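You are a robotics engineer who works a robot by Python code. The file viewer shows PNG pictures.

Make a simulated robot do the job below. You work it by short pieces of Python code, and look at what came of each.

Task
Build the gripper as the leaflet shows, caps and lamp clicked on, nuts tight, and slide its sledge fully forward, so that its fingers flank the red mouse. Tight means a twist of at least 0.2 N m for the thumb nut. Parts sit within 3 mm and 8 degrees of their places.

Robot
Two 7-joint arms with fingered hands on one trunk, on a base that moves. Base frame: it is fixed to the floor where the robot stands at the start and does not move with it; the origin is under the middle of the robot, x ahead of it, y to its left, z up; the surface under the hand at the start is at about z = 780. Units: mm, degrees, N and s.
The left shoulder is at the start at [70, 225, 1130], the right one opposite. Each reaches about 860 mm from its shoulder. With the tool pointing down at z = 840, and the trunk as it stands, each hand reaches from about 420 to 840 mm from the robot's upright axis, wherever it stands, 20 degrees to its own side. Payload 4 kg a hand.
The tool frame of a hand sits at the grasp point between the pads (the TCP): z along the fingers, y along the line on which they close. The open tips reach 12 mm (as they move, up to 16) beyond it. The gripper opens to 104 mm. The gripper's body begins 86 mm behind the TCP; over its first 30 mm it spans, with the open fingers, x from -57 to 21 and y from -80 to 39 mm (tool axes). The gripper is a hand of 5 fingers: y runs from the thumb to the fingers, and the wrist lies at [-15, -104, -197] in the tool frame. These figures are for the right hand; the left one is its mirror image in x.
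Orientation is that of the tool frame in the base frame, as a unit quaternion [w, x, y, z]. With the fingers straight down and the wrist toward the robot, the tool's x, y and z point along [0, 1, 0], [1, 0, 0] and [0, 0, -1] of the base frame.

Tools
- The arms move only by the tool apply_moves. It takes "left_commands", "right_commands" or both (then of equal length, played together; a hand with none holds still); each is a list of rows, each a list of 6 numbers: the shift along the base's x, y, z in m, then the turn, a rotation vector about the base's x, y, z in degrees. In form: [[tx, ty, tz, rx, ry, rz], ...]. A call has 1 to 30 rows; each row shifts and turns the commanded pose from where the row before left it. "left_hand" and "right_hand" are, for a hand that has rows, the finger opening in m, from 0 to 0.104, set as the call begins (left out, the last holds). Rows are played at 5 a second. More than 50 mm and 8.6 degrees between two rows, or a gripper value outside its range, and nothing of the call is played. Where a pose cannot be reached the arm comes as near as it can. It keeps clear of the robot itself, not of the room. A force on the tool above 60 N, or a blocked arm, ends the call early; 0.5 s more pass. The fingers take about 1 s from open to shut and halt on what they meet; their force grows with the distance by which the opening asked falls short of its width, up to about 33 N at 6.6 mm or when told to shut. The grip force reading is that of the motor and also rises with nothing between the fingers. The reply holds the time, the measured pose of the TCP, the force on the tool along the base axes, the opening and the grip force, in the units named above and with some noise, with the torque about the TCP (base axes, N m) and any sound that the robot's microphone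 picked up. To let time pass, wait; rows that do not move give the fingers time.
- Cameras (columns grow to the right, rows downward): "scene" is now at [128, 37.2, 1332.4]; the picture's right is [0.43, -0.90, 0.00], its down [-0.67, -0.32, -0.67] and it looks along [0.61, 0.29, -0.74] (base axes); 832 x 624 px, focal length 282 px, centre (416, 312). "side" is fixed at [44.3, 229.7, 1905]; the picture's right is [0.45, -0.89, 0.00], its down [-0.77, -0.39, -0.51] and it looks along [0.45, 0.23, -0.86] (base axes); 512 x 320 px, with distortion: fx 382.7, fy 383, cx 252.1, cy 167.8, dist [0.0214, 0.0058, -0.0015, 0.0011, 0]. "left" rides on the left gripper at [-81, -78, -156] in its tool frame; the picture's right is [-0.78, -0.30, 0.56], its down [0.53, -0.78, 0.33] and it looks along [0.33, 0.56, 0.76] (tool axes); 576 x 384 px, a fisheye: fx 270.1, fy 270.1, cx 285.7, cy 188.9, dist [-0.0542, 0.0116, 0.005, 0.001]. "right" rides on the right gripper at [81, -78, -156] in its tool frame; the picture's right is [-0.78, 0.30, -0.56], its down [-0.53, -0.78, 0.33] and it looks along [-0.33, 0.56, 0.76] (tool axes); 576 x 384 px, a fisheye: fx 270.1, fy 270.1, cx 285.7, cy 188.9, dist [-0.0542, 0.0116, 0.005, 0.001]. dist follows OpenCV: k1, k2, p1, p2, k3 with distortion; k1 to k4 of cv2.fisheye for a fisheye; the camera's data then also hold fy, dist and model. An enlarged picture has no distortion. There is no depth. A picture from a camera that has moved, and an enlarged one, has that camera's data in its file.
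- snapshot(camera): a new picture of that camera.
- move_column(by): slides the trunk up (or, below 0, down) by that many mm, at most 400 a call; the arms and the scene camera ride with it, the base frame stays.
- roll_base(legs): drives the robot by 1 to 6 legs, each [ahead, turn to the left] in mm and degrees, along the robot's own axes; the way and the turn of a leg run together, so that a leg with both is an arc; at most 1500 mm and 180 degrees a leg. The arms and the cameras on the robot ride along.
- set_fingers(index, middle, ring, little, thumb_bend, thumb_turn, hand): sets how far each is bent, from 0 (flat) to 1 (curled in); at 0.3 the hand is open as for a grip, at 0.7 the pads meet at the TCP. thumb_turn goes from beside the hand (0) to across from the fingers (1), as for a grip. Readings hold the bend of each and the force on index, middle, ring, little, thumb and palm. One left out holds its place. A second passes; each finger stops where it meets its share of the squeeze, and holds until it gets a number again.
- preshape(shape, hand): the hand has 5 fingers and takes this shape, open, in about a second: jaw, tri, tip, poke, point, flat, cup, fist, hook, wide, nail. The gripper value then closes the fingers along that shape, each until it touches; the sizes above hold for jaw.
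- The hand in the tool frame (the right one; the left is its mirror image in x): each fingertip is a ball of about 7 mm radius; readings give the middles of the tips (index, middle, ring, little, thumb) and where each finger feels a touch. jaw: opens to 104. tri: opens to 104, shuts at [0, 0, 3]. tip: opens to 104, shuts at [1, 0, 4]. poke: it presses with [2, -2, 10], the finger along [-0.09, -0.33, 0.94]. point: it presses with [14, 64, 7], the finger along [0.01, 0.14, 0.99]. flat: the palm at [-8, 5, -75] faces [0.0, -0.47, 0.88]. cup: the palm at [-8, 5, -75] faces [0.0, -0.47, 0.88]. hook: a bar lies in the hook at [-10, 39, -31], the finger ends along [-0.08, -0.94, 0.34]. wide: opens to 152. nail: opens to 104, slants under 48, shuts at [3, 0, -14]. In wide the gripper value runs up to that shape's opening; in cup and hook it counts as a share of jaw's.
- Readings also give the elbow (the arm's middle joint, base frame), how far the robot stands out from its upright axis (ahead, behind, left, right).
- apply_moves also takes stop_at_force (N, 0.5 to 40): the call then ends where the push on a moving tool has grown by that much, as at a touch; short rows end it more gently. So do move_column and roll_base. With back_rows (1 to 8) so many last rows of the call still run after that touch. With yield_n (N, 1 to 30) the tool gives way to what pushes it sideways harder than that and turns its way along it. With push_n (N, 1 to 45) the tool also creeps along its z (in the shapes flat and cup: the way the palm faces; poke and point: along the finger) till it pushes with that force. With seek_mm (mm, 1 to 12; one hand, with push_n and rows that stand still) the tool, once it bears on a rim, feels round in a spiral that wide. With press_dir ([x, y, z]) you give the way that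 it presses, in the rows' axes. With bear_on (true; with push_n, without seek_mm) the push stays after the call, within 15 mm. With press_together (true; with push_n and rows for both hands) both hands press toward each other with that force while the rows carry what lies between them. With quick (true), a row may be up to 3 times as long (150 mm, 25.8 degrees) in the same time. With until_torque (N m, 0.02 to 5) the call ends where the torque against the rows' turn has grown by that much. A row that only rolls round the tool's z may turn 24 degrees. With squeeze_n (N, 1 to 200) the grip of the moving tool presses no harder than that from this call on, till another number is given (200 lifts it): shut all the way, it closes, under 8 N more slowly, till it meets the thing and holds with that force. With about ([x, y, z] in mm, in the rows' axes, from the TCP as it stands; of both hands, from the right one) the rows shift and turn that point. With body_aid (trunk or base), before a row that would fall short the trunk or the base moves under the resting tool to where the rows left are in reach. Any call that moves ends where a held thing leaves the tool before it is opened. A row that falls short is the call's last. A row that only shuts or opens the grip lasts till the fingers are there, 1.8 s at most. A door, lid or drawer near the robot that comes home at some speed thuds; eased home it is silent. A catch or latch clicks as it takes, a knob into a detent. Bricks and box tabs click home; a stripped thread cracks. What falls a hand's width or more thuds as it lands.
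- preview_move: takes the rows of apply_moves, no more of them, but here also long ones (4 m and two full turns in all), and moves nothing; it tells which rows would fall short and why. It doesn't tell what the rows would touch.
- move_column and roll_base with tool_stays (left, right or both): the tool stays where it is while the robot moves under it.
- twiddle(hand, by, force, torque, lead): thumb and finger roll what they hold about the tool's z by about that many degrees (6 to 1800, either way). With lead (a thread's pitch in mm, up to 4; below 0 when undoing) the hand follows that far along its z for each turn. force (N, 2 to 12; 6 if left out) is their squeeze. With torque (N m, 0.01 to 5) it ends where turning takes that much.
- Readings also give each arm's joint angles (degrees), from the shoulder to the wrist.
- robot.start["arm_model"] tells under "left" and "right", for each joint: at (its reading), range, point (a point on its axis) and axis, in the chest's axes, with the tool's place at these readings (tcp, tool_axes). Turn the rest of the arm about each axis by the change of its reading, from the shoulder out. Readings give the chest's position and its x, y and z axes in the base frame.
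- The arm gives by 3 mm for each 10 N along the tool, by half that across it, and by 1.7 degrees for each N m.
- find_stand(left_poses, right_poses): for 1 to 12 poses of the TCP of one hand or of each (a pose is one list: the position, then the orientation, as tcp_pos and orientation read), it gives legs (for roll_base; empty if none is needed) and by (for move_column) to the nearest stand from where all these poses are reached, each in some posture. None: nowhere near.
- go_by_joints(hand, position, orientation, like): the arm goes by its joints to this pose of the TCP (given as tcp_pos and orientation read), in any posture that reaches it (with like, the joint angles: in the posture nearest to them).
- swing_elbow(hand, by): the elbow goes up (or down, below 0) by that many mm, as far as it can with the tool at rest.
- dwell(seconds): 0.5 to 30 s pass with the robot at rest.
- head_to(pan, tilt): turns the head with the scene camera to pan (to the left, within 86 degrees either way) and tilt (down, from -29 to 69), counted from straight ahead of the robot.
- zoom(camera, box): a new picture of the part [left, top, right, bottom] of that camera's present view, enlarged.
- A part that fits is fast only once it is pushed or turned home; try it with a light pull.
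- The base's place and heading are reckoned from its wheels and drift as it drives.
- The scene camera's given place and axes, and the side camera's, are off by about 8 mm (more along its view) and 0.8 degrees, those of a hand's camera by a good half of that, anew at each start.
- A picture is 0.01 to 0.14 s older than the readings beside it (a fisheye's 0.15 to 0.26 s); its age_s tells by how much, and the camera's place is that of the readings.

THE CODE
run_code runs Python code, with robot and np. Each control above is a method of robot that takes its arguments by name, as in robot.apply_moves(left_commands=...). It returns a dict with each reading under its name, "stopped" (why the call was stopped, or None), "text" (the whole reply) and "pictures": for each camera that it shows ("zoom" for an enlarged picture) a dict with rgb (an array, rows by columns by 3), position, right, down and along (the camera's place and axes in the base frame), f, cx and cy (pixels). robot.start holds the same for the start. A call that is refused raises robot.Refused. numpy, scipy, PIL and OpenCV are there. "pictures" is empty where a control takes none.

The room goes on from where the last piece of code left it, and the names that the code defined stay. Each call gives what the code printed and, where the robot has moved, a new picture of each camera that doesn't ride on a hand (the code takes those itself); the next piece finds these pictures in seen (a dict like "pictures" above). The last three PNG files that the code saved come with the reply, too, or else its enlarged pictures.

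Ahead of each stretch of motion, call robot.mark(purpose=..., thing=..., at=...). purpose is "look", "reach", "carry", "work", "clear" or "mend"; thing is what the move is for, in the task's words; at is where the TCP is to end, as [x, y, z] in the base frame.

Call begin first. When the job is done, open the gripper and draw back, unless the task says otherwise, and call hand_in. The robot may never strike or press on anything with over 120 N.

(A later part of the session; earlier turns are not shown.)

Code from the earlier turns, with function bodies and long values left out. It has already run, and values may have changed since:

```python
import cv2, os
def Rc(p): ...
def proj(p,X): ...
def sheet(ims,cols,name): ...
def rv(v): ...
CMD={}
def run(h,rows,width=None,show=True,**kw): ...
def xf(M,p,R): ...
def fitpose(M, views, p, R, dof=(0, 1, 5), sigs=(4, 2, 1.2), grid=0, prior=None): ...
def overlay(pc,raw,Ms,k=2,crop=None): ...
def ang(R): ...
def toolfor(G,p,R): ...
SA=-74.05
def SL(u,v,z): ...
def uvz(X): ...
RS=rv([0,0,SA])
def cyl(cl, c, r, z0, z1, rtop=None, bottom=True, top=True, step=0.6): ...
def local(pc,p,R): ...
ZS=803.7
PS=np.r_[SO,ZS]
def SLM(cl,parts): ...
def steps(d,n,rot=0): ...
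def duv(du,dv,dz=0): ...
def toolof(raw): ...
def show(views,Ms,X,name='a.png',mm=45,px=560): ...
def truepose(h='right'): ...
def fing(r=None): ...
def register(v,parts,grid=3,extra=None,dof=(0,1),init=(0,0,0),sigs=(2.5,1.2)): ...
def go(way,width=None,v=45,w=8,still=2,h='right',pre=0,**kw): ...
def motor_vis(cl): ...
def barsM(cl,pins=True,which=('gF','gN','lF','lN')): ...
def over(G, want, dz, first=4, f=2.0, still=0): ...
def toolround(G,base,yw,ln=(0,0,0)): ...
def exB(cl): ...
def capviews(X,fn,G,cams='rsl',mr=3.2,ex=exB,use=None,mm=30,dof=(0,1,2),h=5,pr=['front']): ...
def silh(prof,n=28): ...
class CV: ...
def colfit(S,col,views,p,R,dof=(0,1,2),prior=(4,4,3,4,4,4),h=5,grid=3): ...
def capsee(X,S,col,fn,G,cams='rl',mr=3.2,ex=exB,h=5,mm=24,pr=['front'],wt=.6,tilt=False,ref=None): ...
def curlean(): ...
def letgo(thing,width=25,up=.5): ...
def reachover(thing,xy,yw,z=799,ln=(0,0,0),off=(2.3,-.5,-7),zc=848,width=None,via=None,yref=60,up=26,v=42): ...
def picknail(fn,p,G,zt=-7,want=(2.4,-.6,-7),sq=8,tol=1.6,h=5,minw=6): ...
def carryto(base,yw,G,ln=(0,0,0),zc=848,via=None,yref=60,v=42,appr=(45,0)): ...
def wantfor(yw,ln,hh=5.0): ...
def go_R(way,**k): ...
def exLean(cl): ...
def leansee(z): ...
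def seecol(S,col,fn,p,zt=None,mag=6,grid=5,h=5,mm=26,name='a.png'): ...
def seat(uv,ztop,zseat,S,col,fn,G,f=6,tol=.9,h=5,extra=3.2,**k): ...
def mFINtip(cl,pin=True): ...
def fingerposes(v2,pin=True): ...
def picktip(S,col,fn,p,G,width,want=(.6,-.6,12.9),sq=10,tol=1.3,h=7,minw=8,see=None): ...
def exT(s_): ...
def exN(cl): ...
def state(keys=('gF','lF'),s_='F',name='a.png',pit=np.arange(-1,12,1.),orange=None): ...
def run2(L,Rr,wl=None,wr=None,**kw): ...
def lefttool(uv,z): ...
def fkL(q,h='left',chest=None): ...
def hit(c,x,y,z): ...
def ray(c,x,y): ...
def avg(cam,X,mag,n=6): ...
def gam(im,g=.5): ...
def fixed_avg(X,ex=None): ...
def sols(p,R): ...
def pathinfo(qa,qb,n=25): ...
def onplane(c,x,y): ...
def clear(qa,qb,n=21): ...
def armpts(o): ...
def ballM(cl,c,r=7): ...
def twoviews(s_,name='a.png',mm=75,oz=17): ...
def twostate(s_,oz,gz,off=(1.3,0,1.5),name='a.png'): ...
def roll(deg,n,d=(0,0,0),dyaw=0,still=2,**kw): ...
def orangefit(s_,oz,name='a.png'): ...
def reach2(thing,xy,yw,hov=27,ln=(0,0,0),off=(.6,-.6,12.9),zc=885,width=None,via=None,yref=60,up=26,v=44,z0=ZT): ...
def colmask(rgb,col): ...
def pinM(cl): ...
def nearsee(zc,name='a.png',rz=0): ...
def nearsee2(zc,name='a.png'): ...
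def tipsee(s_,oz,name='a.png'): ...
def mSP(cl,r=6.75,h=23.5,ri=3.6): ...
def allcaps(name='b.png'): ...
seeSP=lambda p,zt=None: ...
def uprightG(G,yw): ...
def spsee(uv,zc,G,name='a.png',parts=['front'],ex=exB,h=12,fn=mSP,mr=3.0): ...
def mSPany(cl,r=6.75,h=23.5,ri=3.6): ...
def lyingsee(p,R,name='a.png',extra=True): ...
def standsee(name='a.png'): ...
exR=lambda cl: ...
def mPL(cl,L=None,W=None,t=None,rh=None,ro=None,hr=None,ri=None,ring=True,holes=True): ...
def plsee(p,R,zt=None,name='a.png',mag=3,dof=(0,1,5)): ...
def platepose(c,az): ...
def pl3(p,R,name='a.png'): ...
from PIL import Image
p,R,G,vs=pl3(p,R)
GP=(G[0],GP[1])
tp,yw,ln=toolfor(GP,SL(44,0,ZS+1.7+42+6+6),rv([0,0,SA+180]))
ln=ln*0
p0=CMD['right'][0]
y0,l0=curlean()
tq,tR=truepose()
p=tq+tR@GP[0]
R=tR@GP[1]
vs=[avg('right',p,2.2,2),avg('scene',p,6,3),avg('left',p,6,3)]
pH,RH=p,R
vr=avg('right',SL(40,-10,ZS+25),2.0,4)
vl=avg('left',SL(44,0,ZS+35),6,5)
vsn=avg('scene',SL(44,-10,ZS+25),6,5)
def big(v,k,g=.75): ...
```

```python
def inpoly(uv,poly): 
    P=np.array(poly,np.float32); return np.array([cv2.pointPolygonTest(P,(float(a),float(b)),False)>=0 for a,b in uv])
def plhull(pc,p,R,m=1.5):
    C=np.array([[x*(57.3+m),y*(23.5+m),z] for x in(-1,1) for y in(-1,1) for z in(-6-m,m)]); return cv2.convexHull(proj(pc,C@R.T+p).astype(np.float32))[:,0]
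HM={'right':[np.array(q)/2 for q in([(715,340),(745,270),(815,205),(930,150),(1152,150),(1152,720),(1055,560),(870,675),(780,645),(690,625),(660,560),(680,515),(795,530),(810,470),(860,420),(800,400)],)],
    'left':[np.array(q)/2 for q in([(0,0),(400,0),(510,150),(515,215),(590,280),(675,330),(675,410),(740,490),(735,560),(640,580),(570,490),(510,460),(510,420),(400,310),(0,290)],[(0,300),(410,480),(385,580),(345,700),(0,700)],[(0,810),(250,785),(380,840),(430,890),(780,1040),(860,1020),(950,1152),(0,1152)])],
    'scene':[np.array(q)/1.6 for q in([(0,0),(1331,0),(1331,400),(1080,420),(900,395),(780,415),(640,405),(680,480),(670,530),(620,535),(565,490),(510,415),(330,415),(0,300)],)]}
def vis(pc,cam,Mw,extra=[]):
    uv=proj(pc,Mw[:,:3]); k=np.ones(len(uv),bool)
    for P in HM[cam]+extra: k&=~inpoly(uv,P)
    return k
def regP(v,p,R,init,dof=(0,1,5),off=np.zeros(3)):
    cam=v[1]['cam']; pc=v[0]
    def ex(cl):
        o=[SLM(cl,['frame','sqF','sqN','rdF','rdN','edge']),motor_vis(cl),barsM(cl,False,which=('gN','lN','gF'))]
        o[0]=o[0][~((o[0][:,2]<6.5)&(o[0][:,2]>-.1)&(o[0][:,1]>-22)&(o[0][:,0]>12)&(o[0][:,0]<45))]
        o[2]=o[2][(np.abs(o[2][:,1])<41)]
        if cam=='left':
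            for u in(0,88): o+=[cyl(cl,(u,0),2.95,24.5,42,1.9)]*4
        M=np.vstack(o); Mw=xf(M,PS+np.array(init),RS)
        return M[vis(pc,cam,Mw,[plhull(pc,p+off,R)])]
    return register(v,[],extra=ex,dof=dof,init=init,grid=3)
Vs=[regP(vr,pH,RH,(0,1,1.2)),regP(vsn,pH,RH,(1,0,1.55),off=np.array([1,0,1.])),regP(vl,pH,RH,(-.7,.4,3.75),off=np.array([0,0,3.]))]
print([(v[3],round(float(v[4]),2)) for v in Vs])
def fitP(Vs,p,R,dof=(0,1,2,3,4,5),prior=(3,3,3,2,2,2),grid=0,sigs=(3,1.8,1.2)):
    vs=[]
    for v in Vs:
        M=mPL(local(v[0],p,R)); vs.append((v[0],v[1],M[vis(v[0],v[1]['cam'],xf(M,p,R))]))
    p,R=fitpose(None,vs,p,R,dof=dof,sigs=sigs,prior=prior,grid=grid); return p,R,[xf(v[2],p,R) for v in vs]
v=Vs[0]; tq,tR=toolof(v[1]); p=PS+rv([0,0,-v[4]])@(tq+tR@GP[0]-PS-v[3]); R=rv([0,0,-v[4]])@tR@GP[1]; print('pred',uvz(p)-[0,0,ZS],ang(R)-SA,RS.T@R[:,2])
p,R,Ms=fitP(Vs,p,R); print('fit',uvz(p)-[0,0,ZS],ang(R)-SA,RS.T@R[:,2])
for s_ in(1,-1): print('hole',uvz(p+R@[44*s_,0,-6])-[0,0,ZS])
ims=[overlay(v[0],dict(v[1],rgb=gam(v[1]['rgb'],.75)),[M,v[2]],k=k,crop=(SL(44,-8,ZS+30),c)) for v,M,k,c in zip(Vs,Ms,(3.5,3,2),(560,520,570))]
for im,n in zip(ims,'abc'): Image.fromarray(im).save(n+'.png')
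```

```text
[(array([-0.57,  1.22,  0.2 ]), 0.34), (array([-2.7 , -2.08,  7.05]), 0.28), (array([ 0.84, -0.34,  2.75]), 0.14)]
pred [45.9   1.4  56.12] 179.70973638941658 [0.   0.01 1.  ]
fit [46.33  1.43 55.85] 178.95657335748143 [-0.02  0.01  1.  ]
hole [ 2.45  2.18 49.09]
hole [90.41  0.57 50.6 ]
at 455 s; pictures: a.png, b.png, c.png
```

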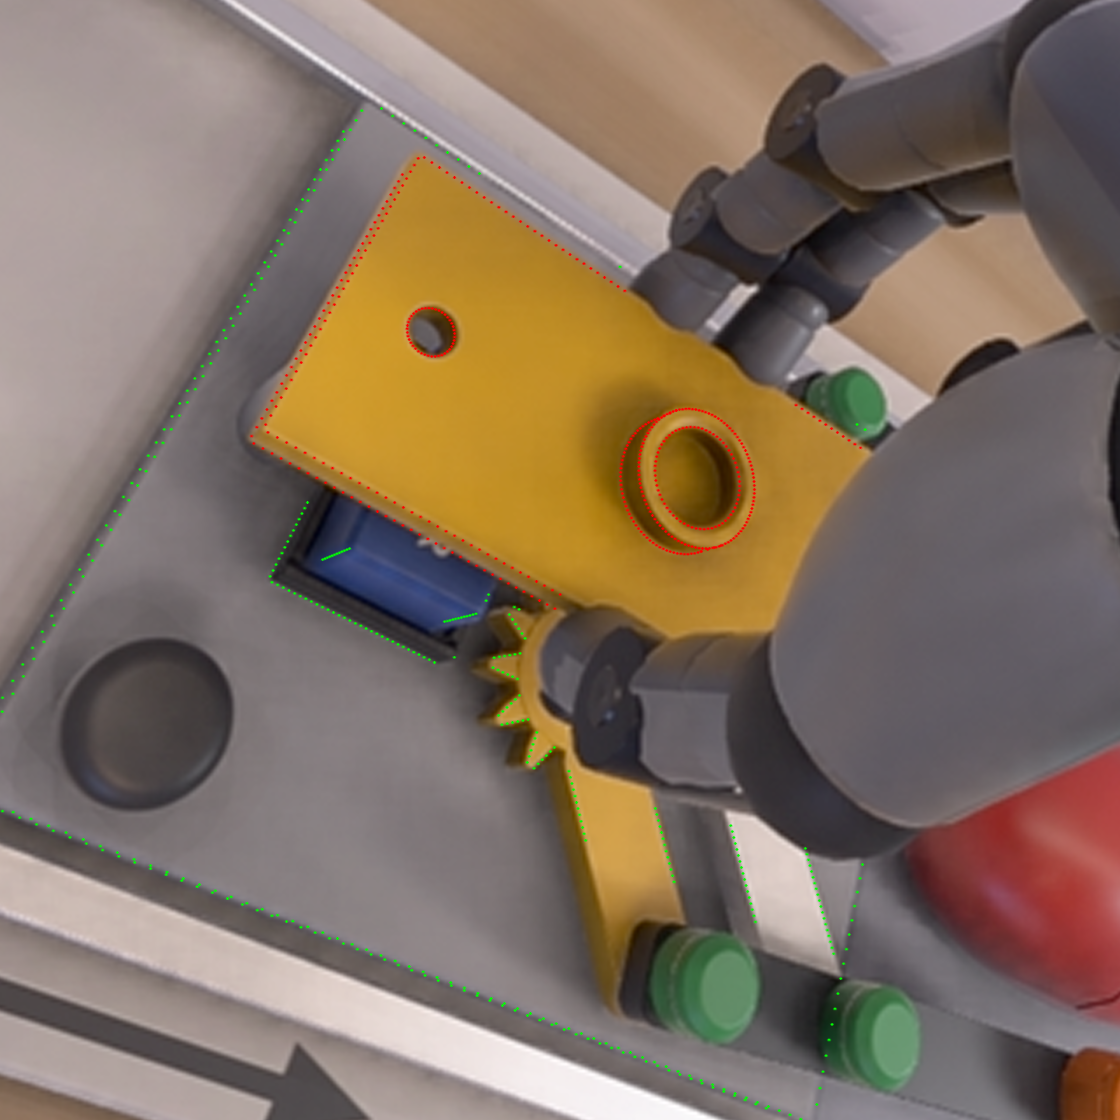

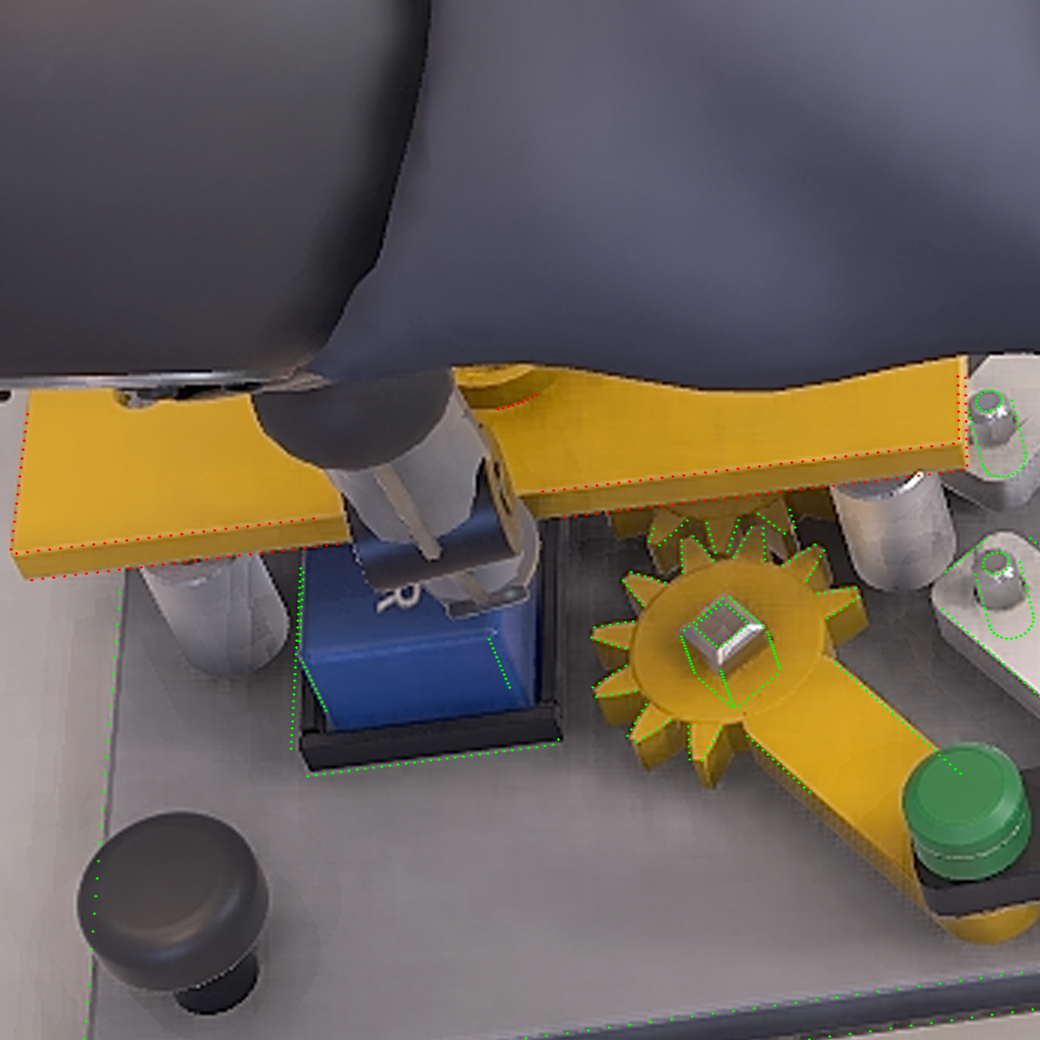

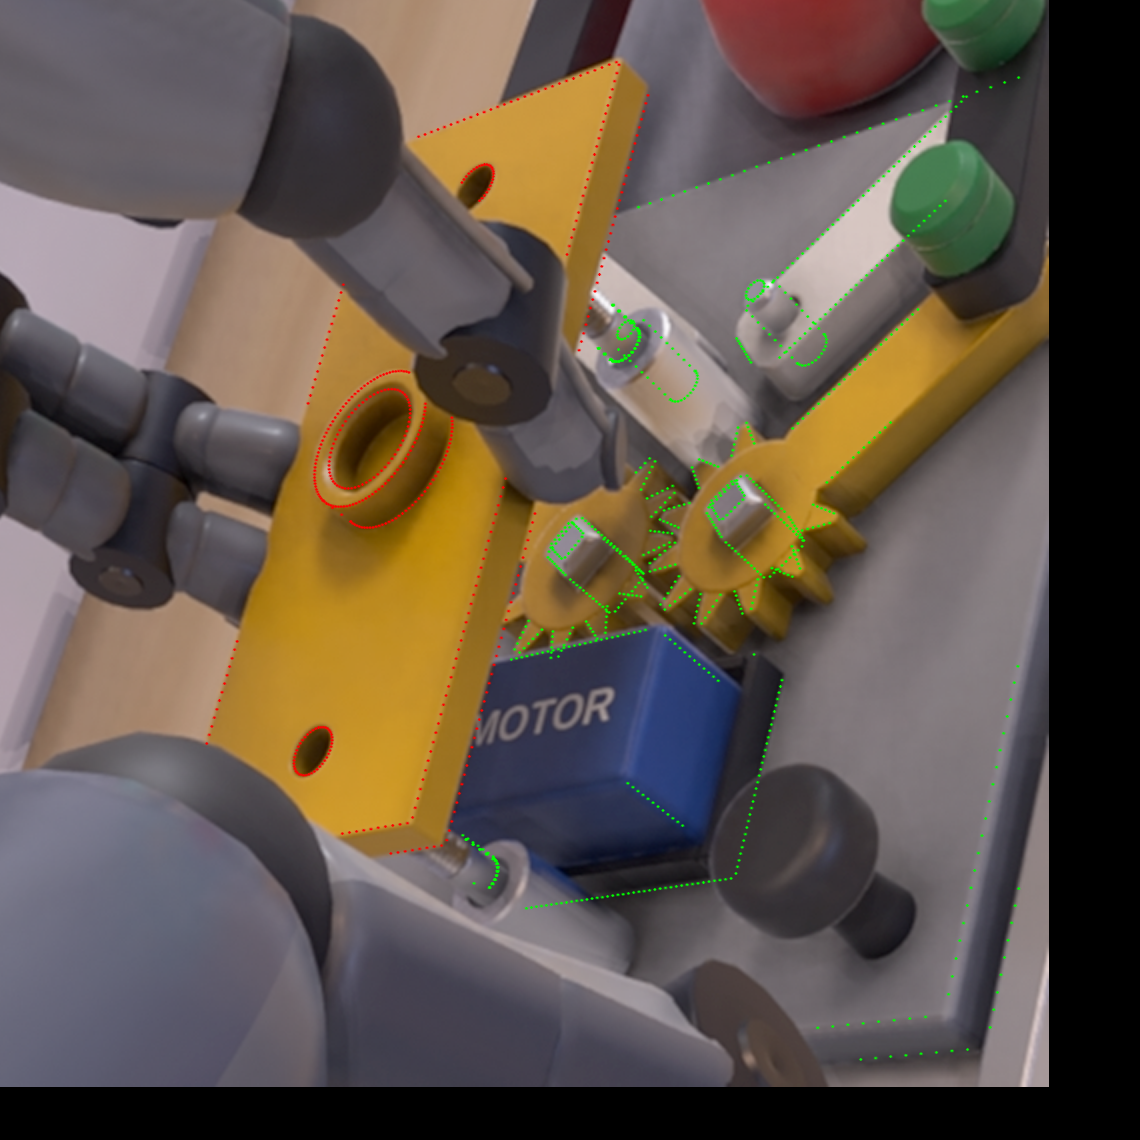

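```python
def SM(cl,cam):
    o=[]
    F=SLM(cl,['frame']); o.append(F[(F[:,1]<-23.2)&(F[:,2]<.1)]); 
    o.append(SLM(cl,['edge']))
    for k in(['sqN','rdN']+(['sqF'] if cam=='left' else [])+(['rdF'] if cam=='scene' else [])):
        M=SLM(cl,[k]); o+= [M[M[:,2]>8.3]]*2
    B=barsM(cl,False,which=('gN','lN')); o.append(B[np.abs(B[:,1])<38])
    if cam=='left':
        for u in(0,88): o+=[cyl(cl,(u,0),2.95,25,40,bottom=False,top=False,step=.3)]*5
    if cam=='scene':
        for u in(0,88): o+=[cyl(cl,(u,0),6.75,0,23,top=False)]
    return np.vstack(o)
def regP(v,p,R,init,dof=(0,1,5),off=np.zeros(3),fn=SM):
    pc,raw=v[:2]; cam=raw['cam']; cl=local(pc,PS,RS); M=fn(cl,cam); P=PS+np.array(init,float); Mw=xf(M,P,RS); uv=proj(pc,Mw[:,:3]); h,w=raw['rgb'].shape[:2]
    M=M[vis(pc,cam,Mw,[plhull(pc,p+off,R,.6)])&(uv[:,0]>8)&(uv[:,0]<w-8)&(uv[:,1]>8)&(uv[:,1]<h-8)]
    P,Q=fitpose(M,[(pc,raw)],P,RS,dof=(0,1),grid=2,sigs=(1.8,)); P,Q=fitpose(M,[(pc,raw)],P,Q,dof=dof,sigs=(1.6,1.1))
    q=dict(pc); dR=RS@Q.T; q['position']=PS+dR@(pc['position']-P); q['right'],q['down'],q['along']=Rc(pc)@dR.T
    return q,raw,xf(M,PS,RS),P-PS,ang(Q)-SA
def platenow(vr,vsn,vl,ph,Rh,dof=(0,1,5),save=True):
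    Vs=[regP(vr,ph,Rh,(0,1,1.2),dof=dof),regP(vsn,ph,Rh,(1,0,1.55),off=np.array([1,0,1.]),dof=dof),regP(vl,ph,Rh,(-.7,.4,3.75),off=np.array([0,0,3.]),dof=dof)]
    print([(v[3],round(float(v[4]),2)) for v in Vs])
    v=Vs[0]; tq,tR=toolof(v[1]); p=PS+rv([0,0,-v[4]])@(tq+tR@GP[0]-PS-v[3]); R=rv([0,0,-v[4]])@tR@GP[1]; print('pred',uvz(p)-[0,0,ZS],ang(R)-SA,RS.T@R[:,2])
    p,R,Ms=fitP(Vs,p,R); print('fit',uvz(p)-[0,0,ZS],ang(R)-SA,RS.T@R[:,2])
    for s_ in(1,-1): print('   hole',uvz(p+R@[44*s_,0,-6])-[0,0,ZS])
    for j in range(3):
        a,b,_=fitP(Vs[j:j+1],p,R,dof=(0,1,5),sigs=(1.8,1.1)); print('   view',j,uvz(a)-[0,0,ZS],round(ang(b)-SA,2))
    if save:
        ims=[overlay(v[0],dict(v[1],rgb=gam(v[1]['rgb'],.75)),[M,v[2]],k=k,crop=(SL(44,-8,ZS+30),c)) for v,M,k,c in zip(Vs,Ms,(3.5,3,2),(560,520,570))]
        for im,n in zip(ims,'abc'): Image.fromarray(im).save(n+'.png')
    return p,R,Vs
p,R,Vs=platenow(vr,vsn,vl,pH,RH,dof=(0,1),save=False)
p,R,Vs=platenow(vr,vsn,vl,pH,RH)
```

```text
[(array([-0.53,  1.47,  1.2 ]), 0.0), (array([ 0.85, -0.2 ,  1.55]), 0.0), (array([-0.23,  0.26,  3.75]), 0.0)]
pred [46.13  1.57 55.12] 180.05241823433153 [0.   0.01 1.  ]
fit [46.11  1.25 55.81] 179.5034204807218 [-0.01  0.02  1.  ]
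   hole [ 2.19  1.51 49.31]
   hole [90.17  0.75 50.3 ]
Traceback (most recent call last):
  File "code275", line 26, in platenow
    a,b,_=fitP(Vs[j:j+1],p,R,dof=(0,1,5),sigs=(1.8,1.1)); print('   view',j,uvz(a)-[0,0,ZS],round(ang(b)-SA,2))
          ~~~~^^^^^^^^^^^^^^^^^^^^^^^^^^^^^^^^^^^^^^^^^^
  File "code274", line 30, in fitP
    p,R=fitpose(None,vs,p,R,dof=dof,sigs=sigs,prior=prior,grid=grid); return p,R,[xf(v[2],p,R) for v in vs]
        ~~~~~~~^^^^^^^^^^^^^^^^^^^^^^^^^^^^^^^^^^^^^^^^^^^^^^^^^^^^^
  File "code47", line 35, in fitpose
    x=minimize(f,x,method='Nelder-Mead',options=dict(initial_simplex=np.vstack([x,x+np.diag(st)]),xatol=.01,fatol=1e-5,maxiter=150*len(dof))).x
      ~~~~~~~~^^^^^^^^^^^^^^^^^^^^^^^^^^^^^^^^^^^^^^^^^^^^^^^^^^^^^^^^^^^^^^^^^^^^^^^^^^^^^^^^^^^^^^^^^^^^^^^^^^^^^^^^^^^^^^^^^^^^^^^^^^^^^^^
  File "code47", line 27, in f
    return s+(0 if prior is None else .002*np.sum((x/np.array(prior))**2))
                                                   ~^~~~~~~~~~~~~~~~
ValueError: operands could not be broadcast together with shapes (3,) (6,)
at 455 s; pictures: none, as the robot has not moved
```

```python
def fitP(Vs,p,R,dof=(0,1,2,3,4,5),prior=(3,3,3,2,2,2),grid=0,sigs=(3,1.8,1.2)):
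    vs=[]
    for v in Vs:
        M=mPL(local(v[0],p,R)); vs.append((v[0],v[1],M[vis(v[0],v[1]['cam'],xf(M,p,R))]))
    p,R=fitpose(None,vs,p,R,dof=dof,sigs=sigs,prior=[prior[d] for d in dof],grid=grid); return p,R,[xf(v[2],p,R) for v in vs]
p,R,Vs=platenow(vr,vsn,vl,pH,RH,dof=(0,1),save=False)
p,R,Vs=platenow(vr,vsn,vl,pH,RH)
```

```text
[(array([-0.53,  1.47,  1.2 ]), 0.0), (array([ 0.85, -0.2 ,  1.55]), 0.0), (array([-0.23,  0.26,  3.75]), 0.0)]
pred [46.13  1.57 55.12] 180.05241823433153 [0.   0.01 1.  ]
fit [46.11  1.25 55.81] 179.5034204807218 [-0.01  0.02  1.  ]
   hole [ 2.19  1.51 49.31]
   hole [90.17  0.75 50.3 ]
   view 0 [46.17  1.36 55.81] 179.68
   view 1 [45.7   1.37 55.81] 179.5
   view 2 [46.24  1.02 55.81] 179.39
[(array([-0.77,  1.53,  1.2 ]), 0.33), (array([ 0.19, -0.33,  1.55]), 0.53), (array([-0.65,  0.24,  3.75]), 0.22)]
pred [46.25  1.52 55.12] 179.7234538939604 [0.   0.01 1.  ]
fit [46.19  1.3  55.92] 179.09452906707838 [-0.01  0.02  1.  ]
   hole [ 2.26  1.85 49.43]
   hole [90.24  0.46 50.42]
   view 0 [46.26  1.23 55.92] 179.32
   view 1 [45.81  1.5  55.92] 178.97
   view 2 [46.2   1.06 55.92] 179.13
at 455 s; pictures: a.png, b.png, c.png
```

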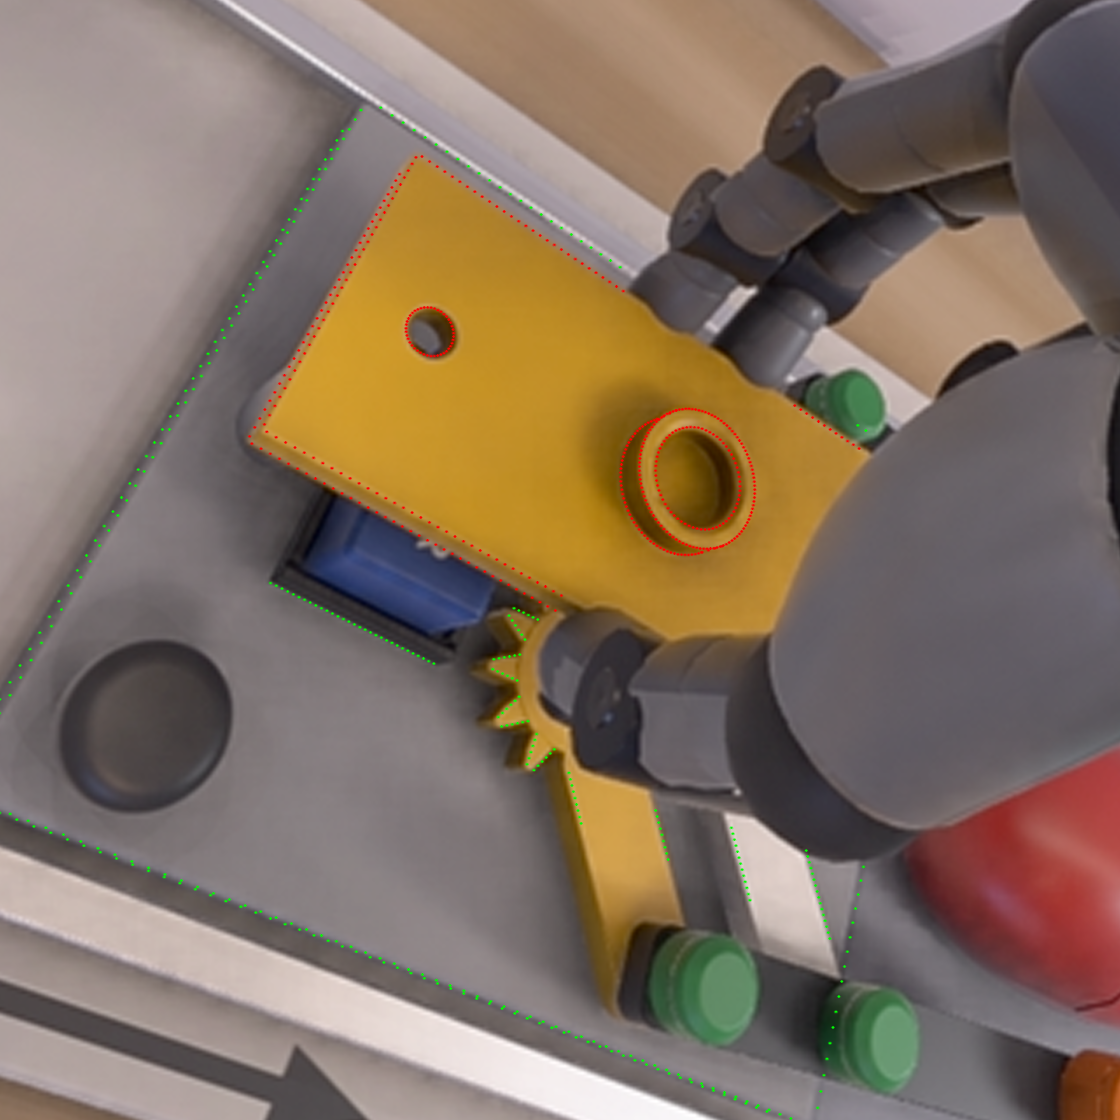

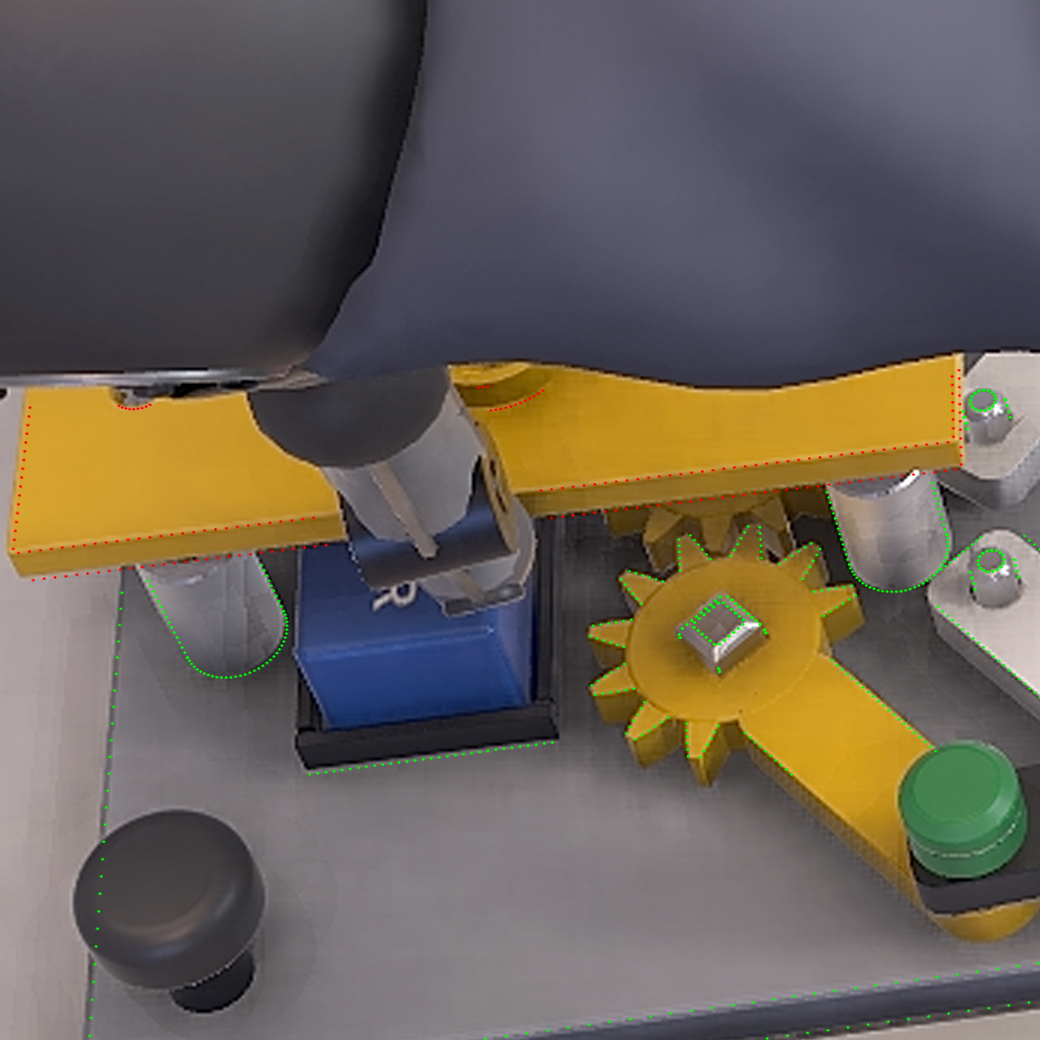

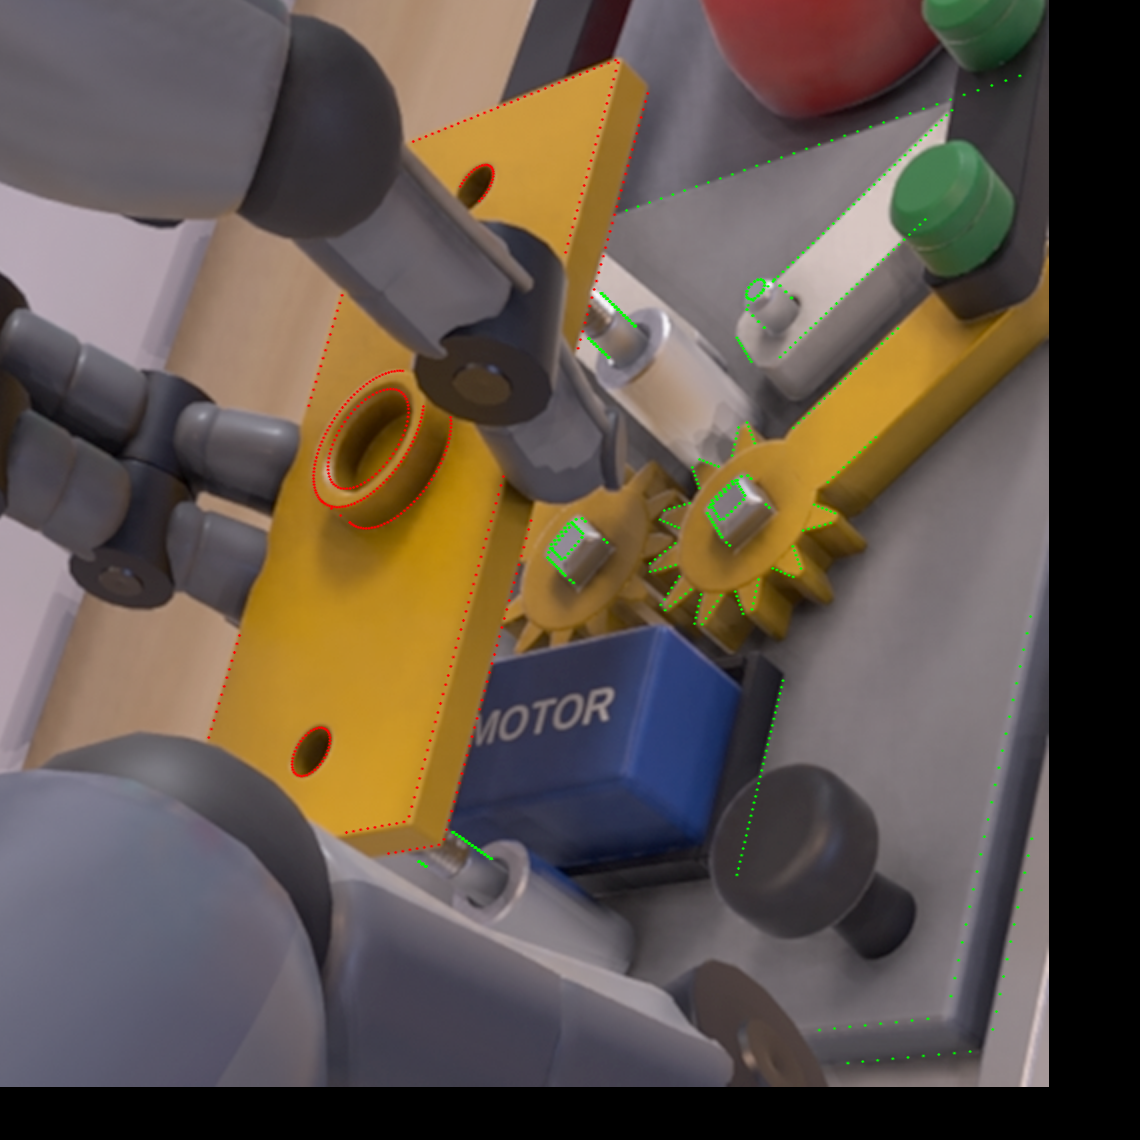

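```python
print(CMD['right'][0]-truepose()[0])
r=run('right',steps(duv(-1.8,-1.1,-4.6),3,rot=.7)+[[0]*6]*3)
def grab():
    return avg('right',SL(40,-10,ZS+25),2.0,3),avg('scene',SL(44,-10,ZS+25),6,4),avg('left',SL(44,0,ZS+35),6,4)
tq,tR=truepose(); pH=tq+tR@GP[0]; RH=tR@GP[1]
HM0={k:[q.copy() for q in v] for k,v in HM.items()}
HM['left']=[HM0['left'][0]+[6,5],HM0['left'][1]+[6,5],HM0['left'][2]]; HM['scene']=[HM0['scene'][0]+[0,5]]
vr,vsn,vl=grab(); p,R,Vs=platenow(vr,vsn,vl,pH,RH,dof=(0,1),save=False); p,R,Vs=platenow(vr,vsn,vl,pH,RH)
```

```text
[-1.56  0.14 -0.62]
t=456.7 stop=None p=[510.2 686.2 857.4] yaw=16.17 tilt=[ 0.09 -0.07] F=[0.2, 1.0, -0.3] T=[0.0, 0.0, 0.01] w=41.8 g=12.4 ff=[6.1, 5.5, 0.0, 0.0, 11.6, 0.1]
   q=[60.3, 7.7, -80.4, 92.7, 23.8, -93.0, 84.4] chest z=1194.3
   >> right joints allow a turn about the tool's z of: [90.0, -170.0]
   cmd-meas [-1.81  0.69 -2.05]
[(array([0.74, 0.5 , 1.2 ]), 0.0), (array([ 0.91, -0.22,  1.55]), 0.0), (array([-0.38,  0.05,  3.75]), 0.0)]
pred [43.59 -0.36 52.06] 180.560020297383 [0.   0.01 1.  ]
fit [44.16 -0.22 51.88] 180.0264248561727 [-0.01  0.02  1.  ]
   hole [ 0.24 -0.37 45.32]
   hole [88.23 -0.33 46.45]
   view 0 [43.84 -0.26 51.88] 180.0
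   view 1 [44.09 -0.1  51.88] 179.98
   view 2 [44.5  -0.62 51.88] 179.71
[(array([0.42, 0.57, 1.2 ]), 0.34), (array([ 0.26, -0.33,  1.55]), 0.5), (array([-0.99,  0.01,  3.75]), 0.45)]
pred [43.75 -0.34 52.06] 180.21868883714558 [0.   0.01 1.  ]
fit [44.24 -0.12 51.99] 179.6248202908876 [-0.01  0.02  1.  ]
   hole [ 0.32  0.02 45.48]
   hole [88.3  -0.55 46.5 ]
   view 0 [43.98 -0.29 51.99] 179.68
   view 1 [44.17  0.08 51.99] 179.52
   view 2 [44.52 -0.54 51.99] 179.34
at 457 s; pictures: scene, side, a.png, b.png, c.png
```

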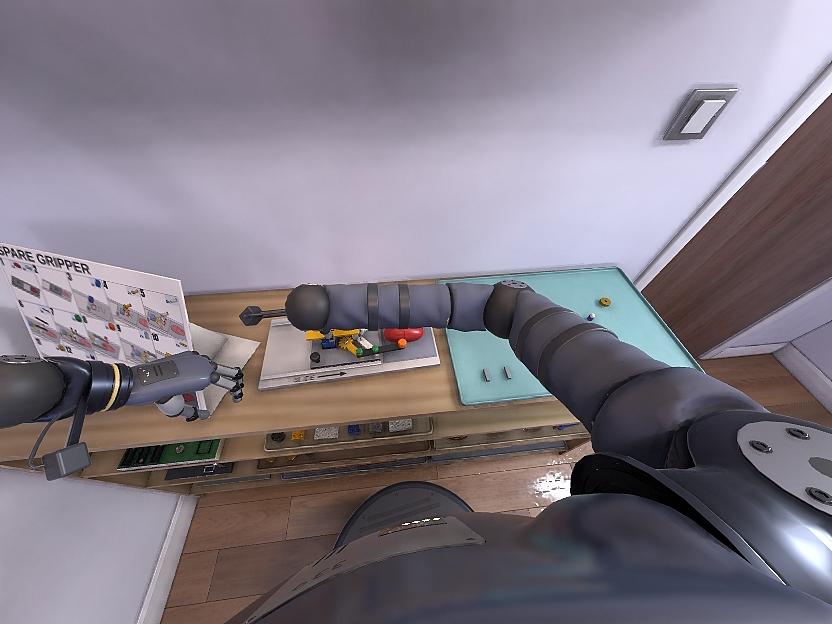

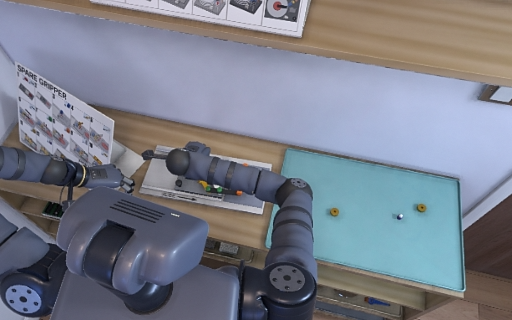

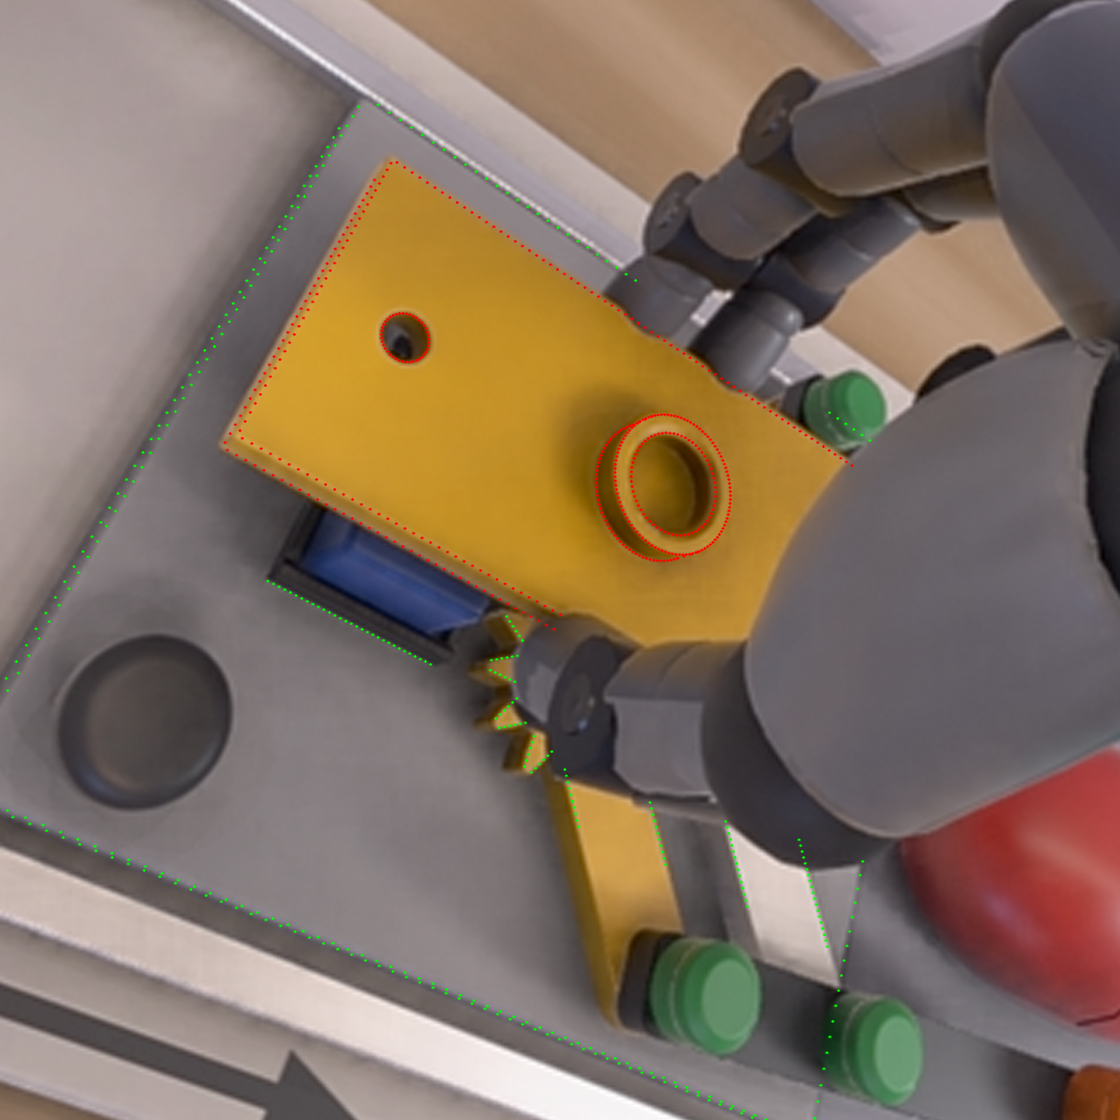

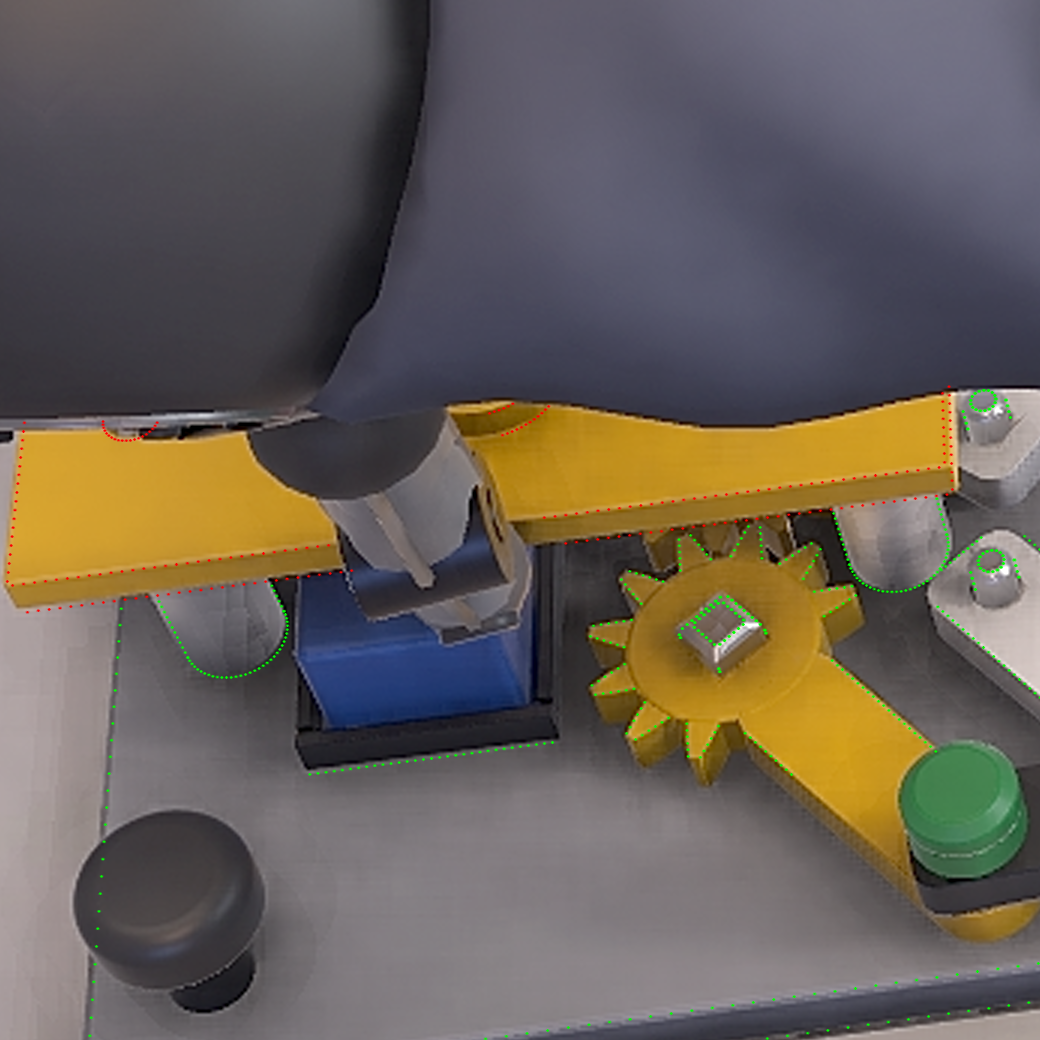

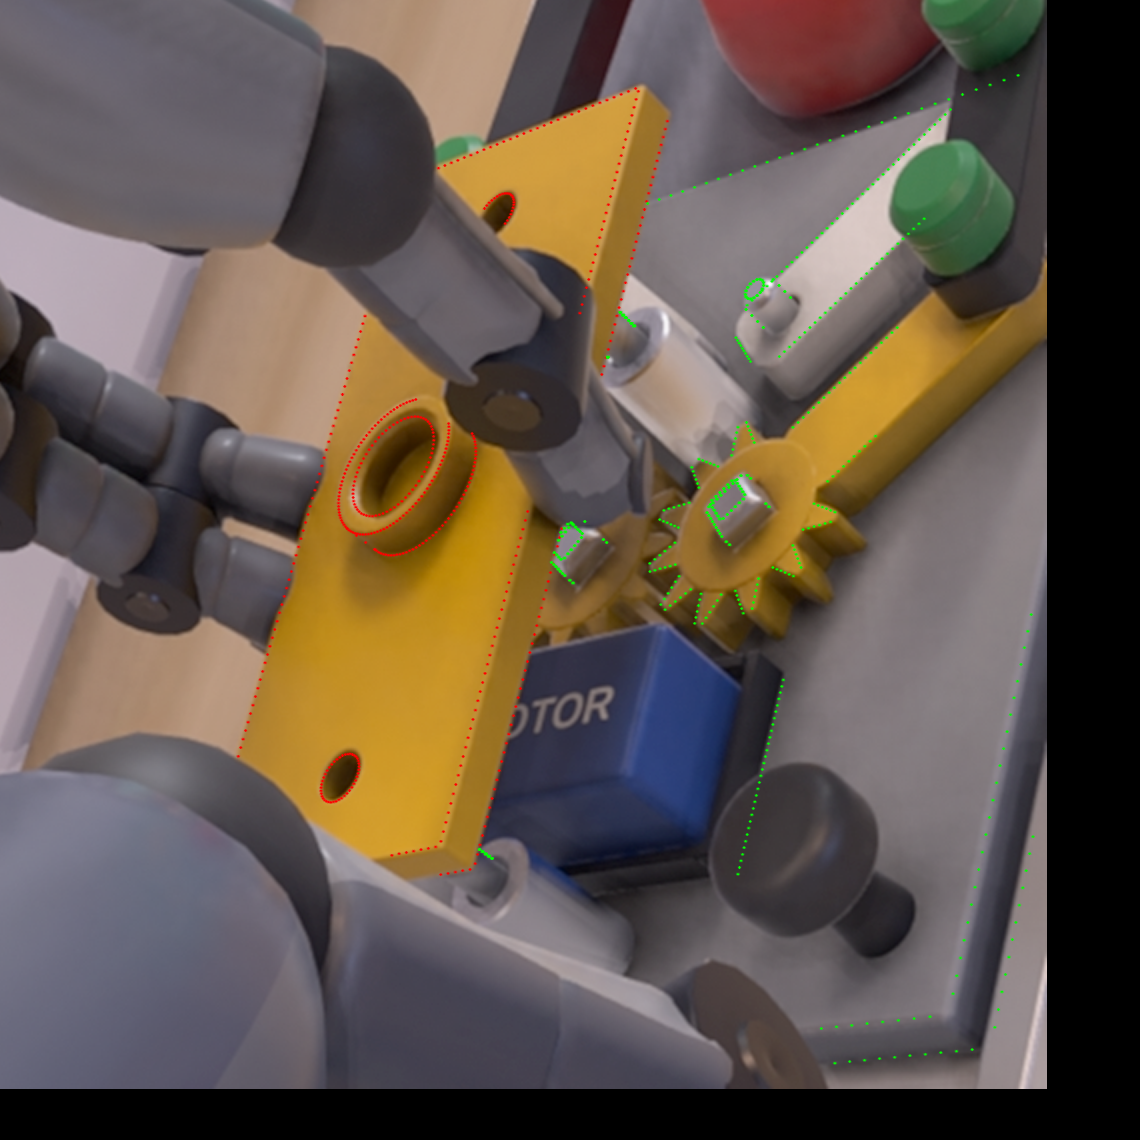

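```python
z0=truepose()[0][2]
r=run('right',steps(duv(-.1,.15,-12),6,rot=.15)+[[0]*6],stop_at_force=2.5); fing(); print('sunk',z0-truepose()[0][2])
if not r['stopped']:
    r=run('right',steps([0,0,-12],5)+[[0]*6],stop_at_force=2.5); fing(); print('sunk',z0-truepose()[0][2])
vr,vsn,vl=grab()
Image.fromarray(big(vr,2)[200:900,300:1100]).save('a.png'); Image.fromarray(big(vl,2)).save('b.png')
```

```text
t=458.3 stop=None p=[509.6 686.2 845.8] yaw=16.17 tilt=[0.16 0.02] F=[-0.8, -0.1, 0.4] T=[-0.02, -0.01, 0.03] w=41.8 g=11.7 ff=[6.0, 5.5, 0.1, 0.0, 11.6, 0.0]
   q=[59.3, 7.6, -81.0, 91.5, 22.7, -91.5, 84.6] chest z=1194.3
   >> right joints allow a turn about the tool's z of: [90.0, -160.0]
   cmd-meas [-1.09  0.83 -2.45]
   tips [[9.6, 27.9, 3.5], [-9.2, 28.0, 4.3], [-25.6, -4.9, -65.2], [-37.4, -4.7, -71.4], [1.1, -30.6, 2.9]] 
   touch [[8.9, 22.2, 4.0], [-8.2, 23.4, 4.0], None, None, [0.9, -24.7, 3.1]] [6.0, 5.5, 0.1, 0.0, 11.6, 0.0] [0.54, 0.54, 1.0, 1.0, 0.54, 1.0]
sunk 12.553097699710634
t=460.2 stop=stopped in row 6 (right hand): the force on the tool changed by as much as was asked; the commanded pose now lies on the row's line, as far along as the tool got p=[511.3 687.1 835. ] yaw=16.17 tilt=[ 0.18 -0.14] F=[-0.5, 0.0, 1.2] T=[0.01, -0.02, 0.03] w=41.9 g=12.0 ff=[6.0, 5.5, 0.0, 0.0, 11.6, 0.1]
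   q=[58.4, 7.5, -81.5, 90.6, 21.8, -90.5, 84.8] chest z=1194.3
   >> right joints allow a turn about the tool's z of: [80.0, -160.0]
   >> stopped in row 6 (right hand): the force on the tool changed by as much as was asked; the commanded pose now lies on the row's line, as far along as the tool got
   cmd-meas [-1.43  1.61  0.84]
   tips [[9.6, 27.9, 3.5], [-9.2, 28.0, 4.3], [-25.6, -4.9, -65.2], [-37.4, -4.7, -71.4], [1.1, -30.6, 2.9]] 
   touch [[8.9, 22.8, 3.8], [-8.8, 23.8, 4.1], None, None, [1.4, -24.4, 3.1]] [6.0, 5.5, 0.0, 0.0, 11.6, 0.1] [0.54, 0.54, 1.0, 1.0, 0.53, 1.0]
sunk 21.679377930330816
at 460 s; pictures: scene, side, a.png, b.png
```

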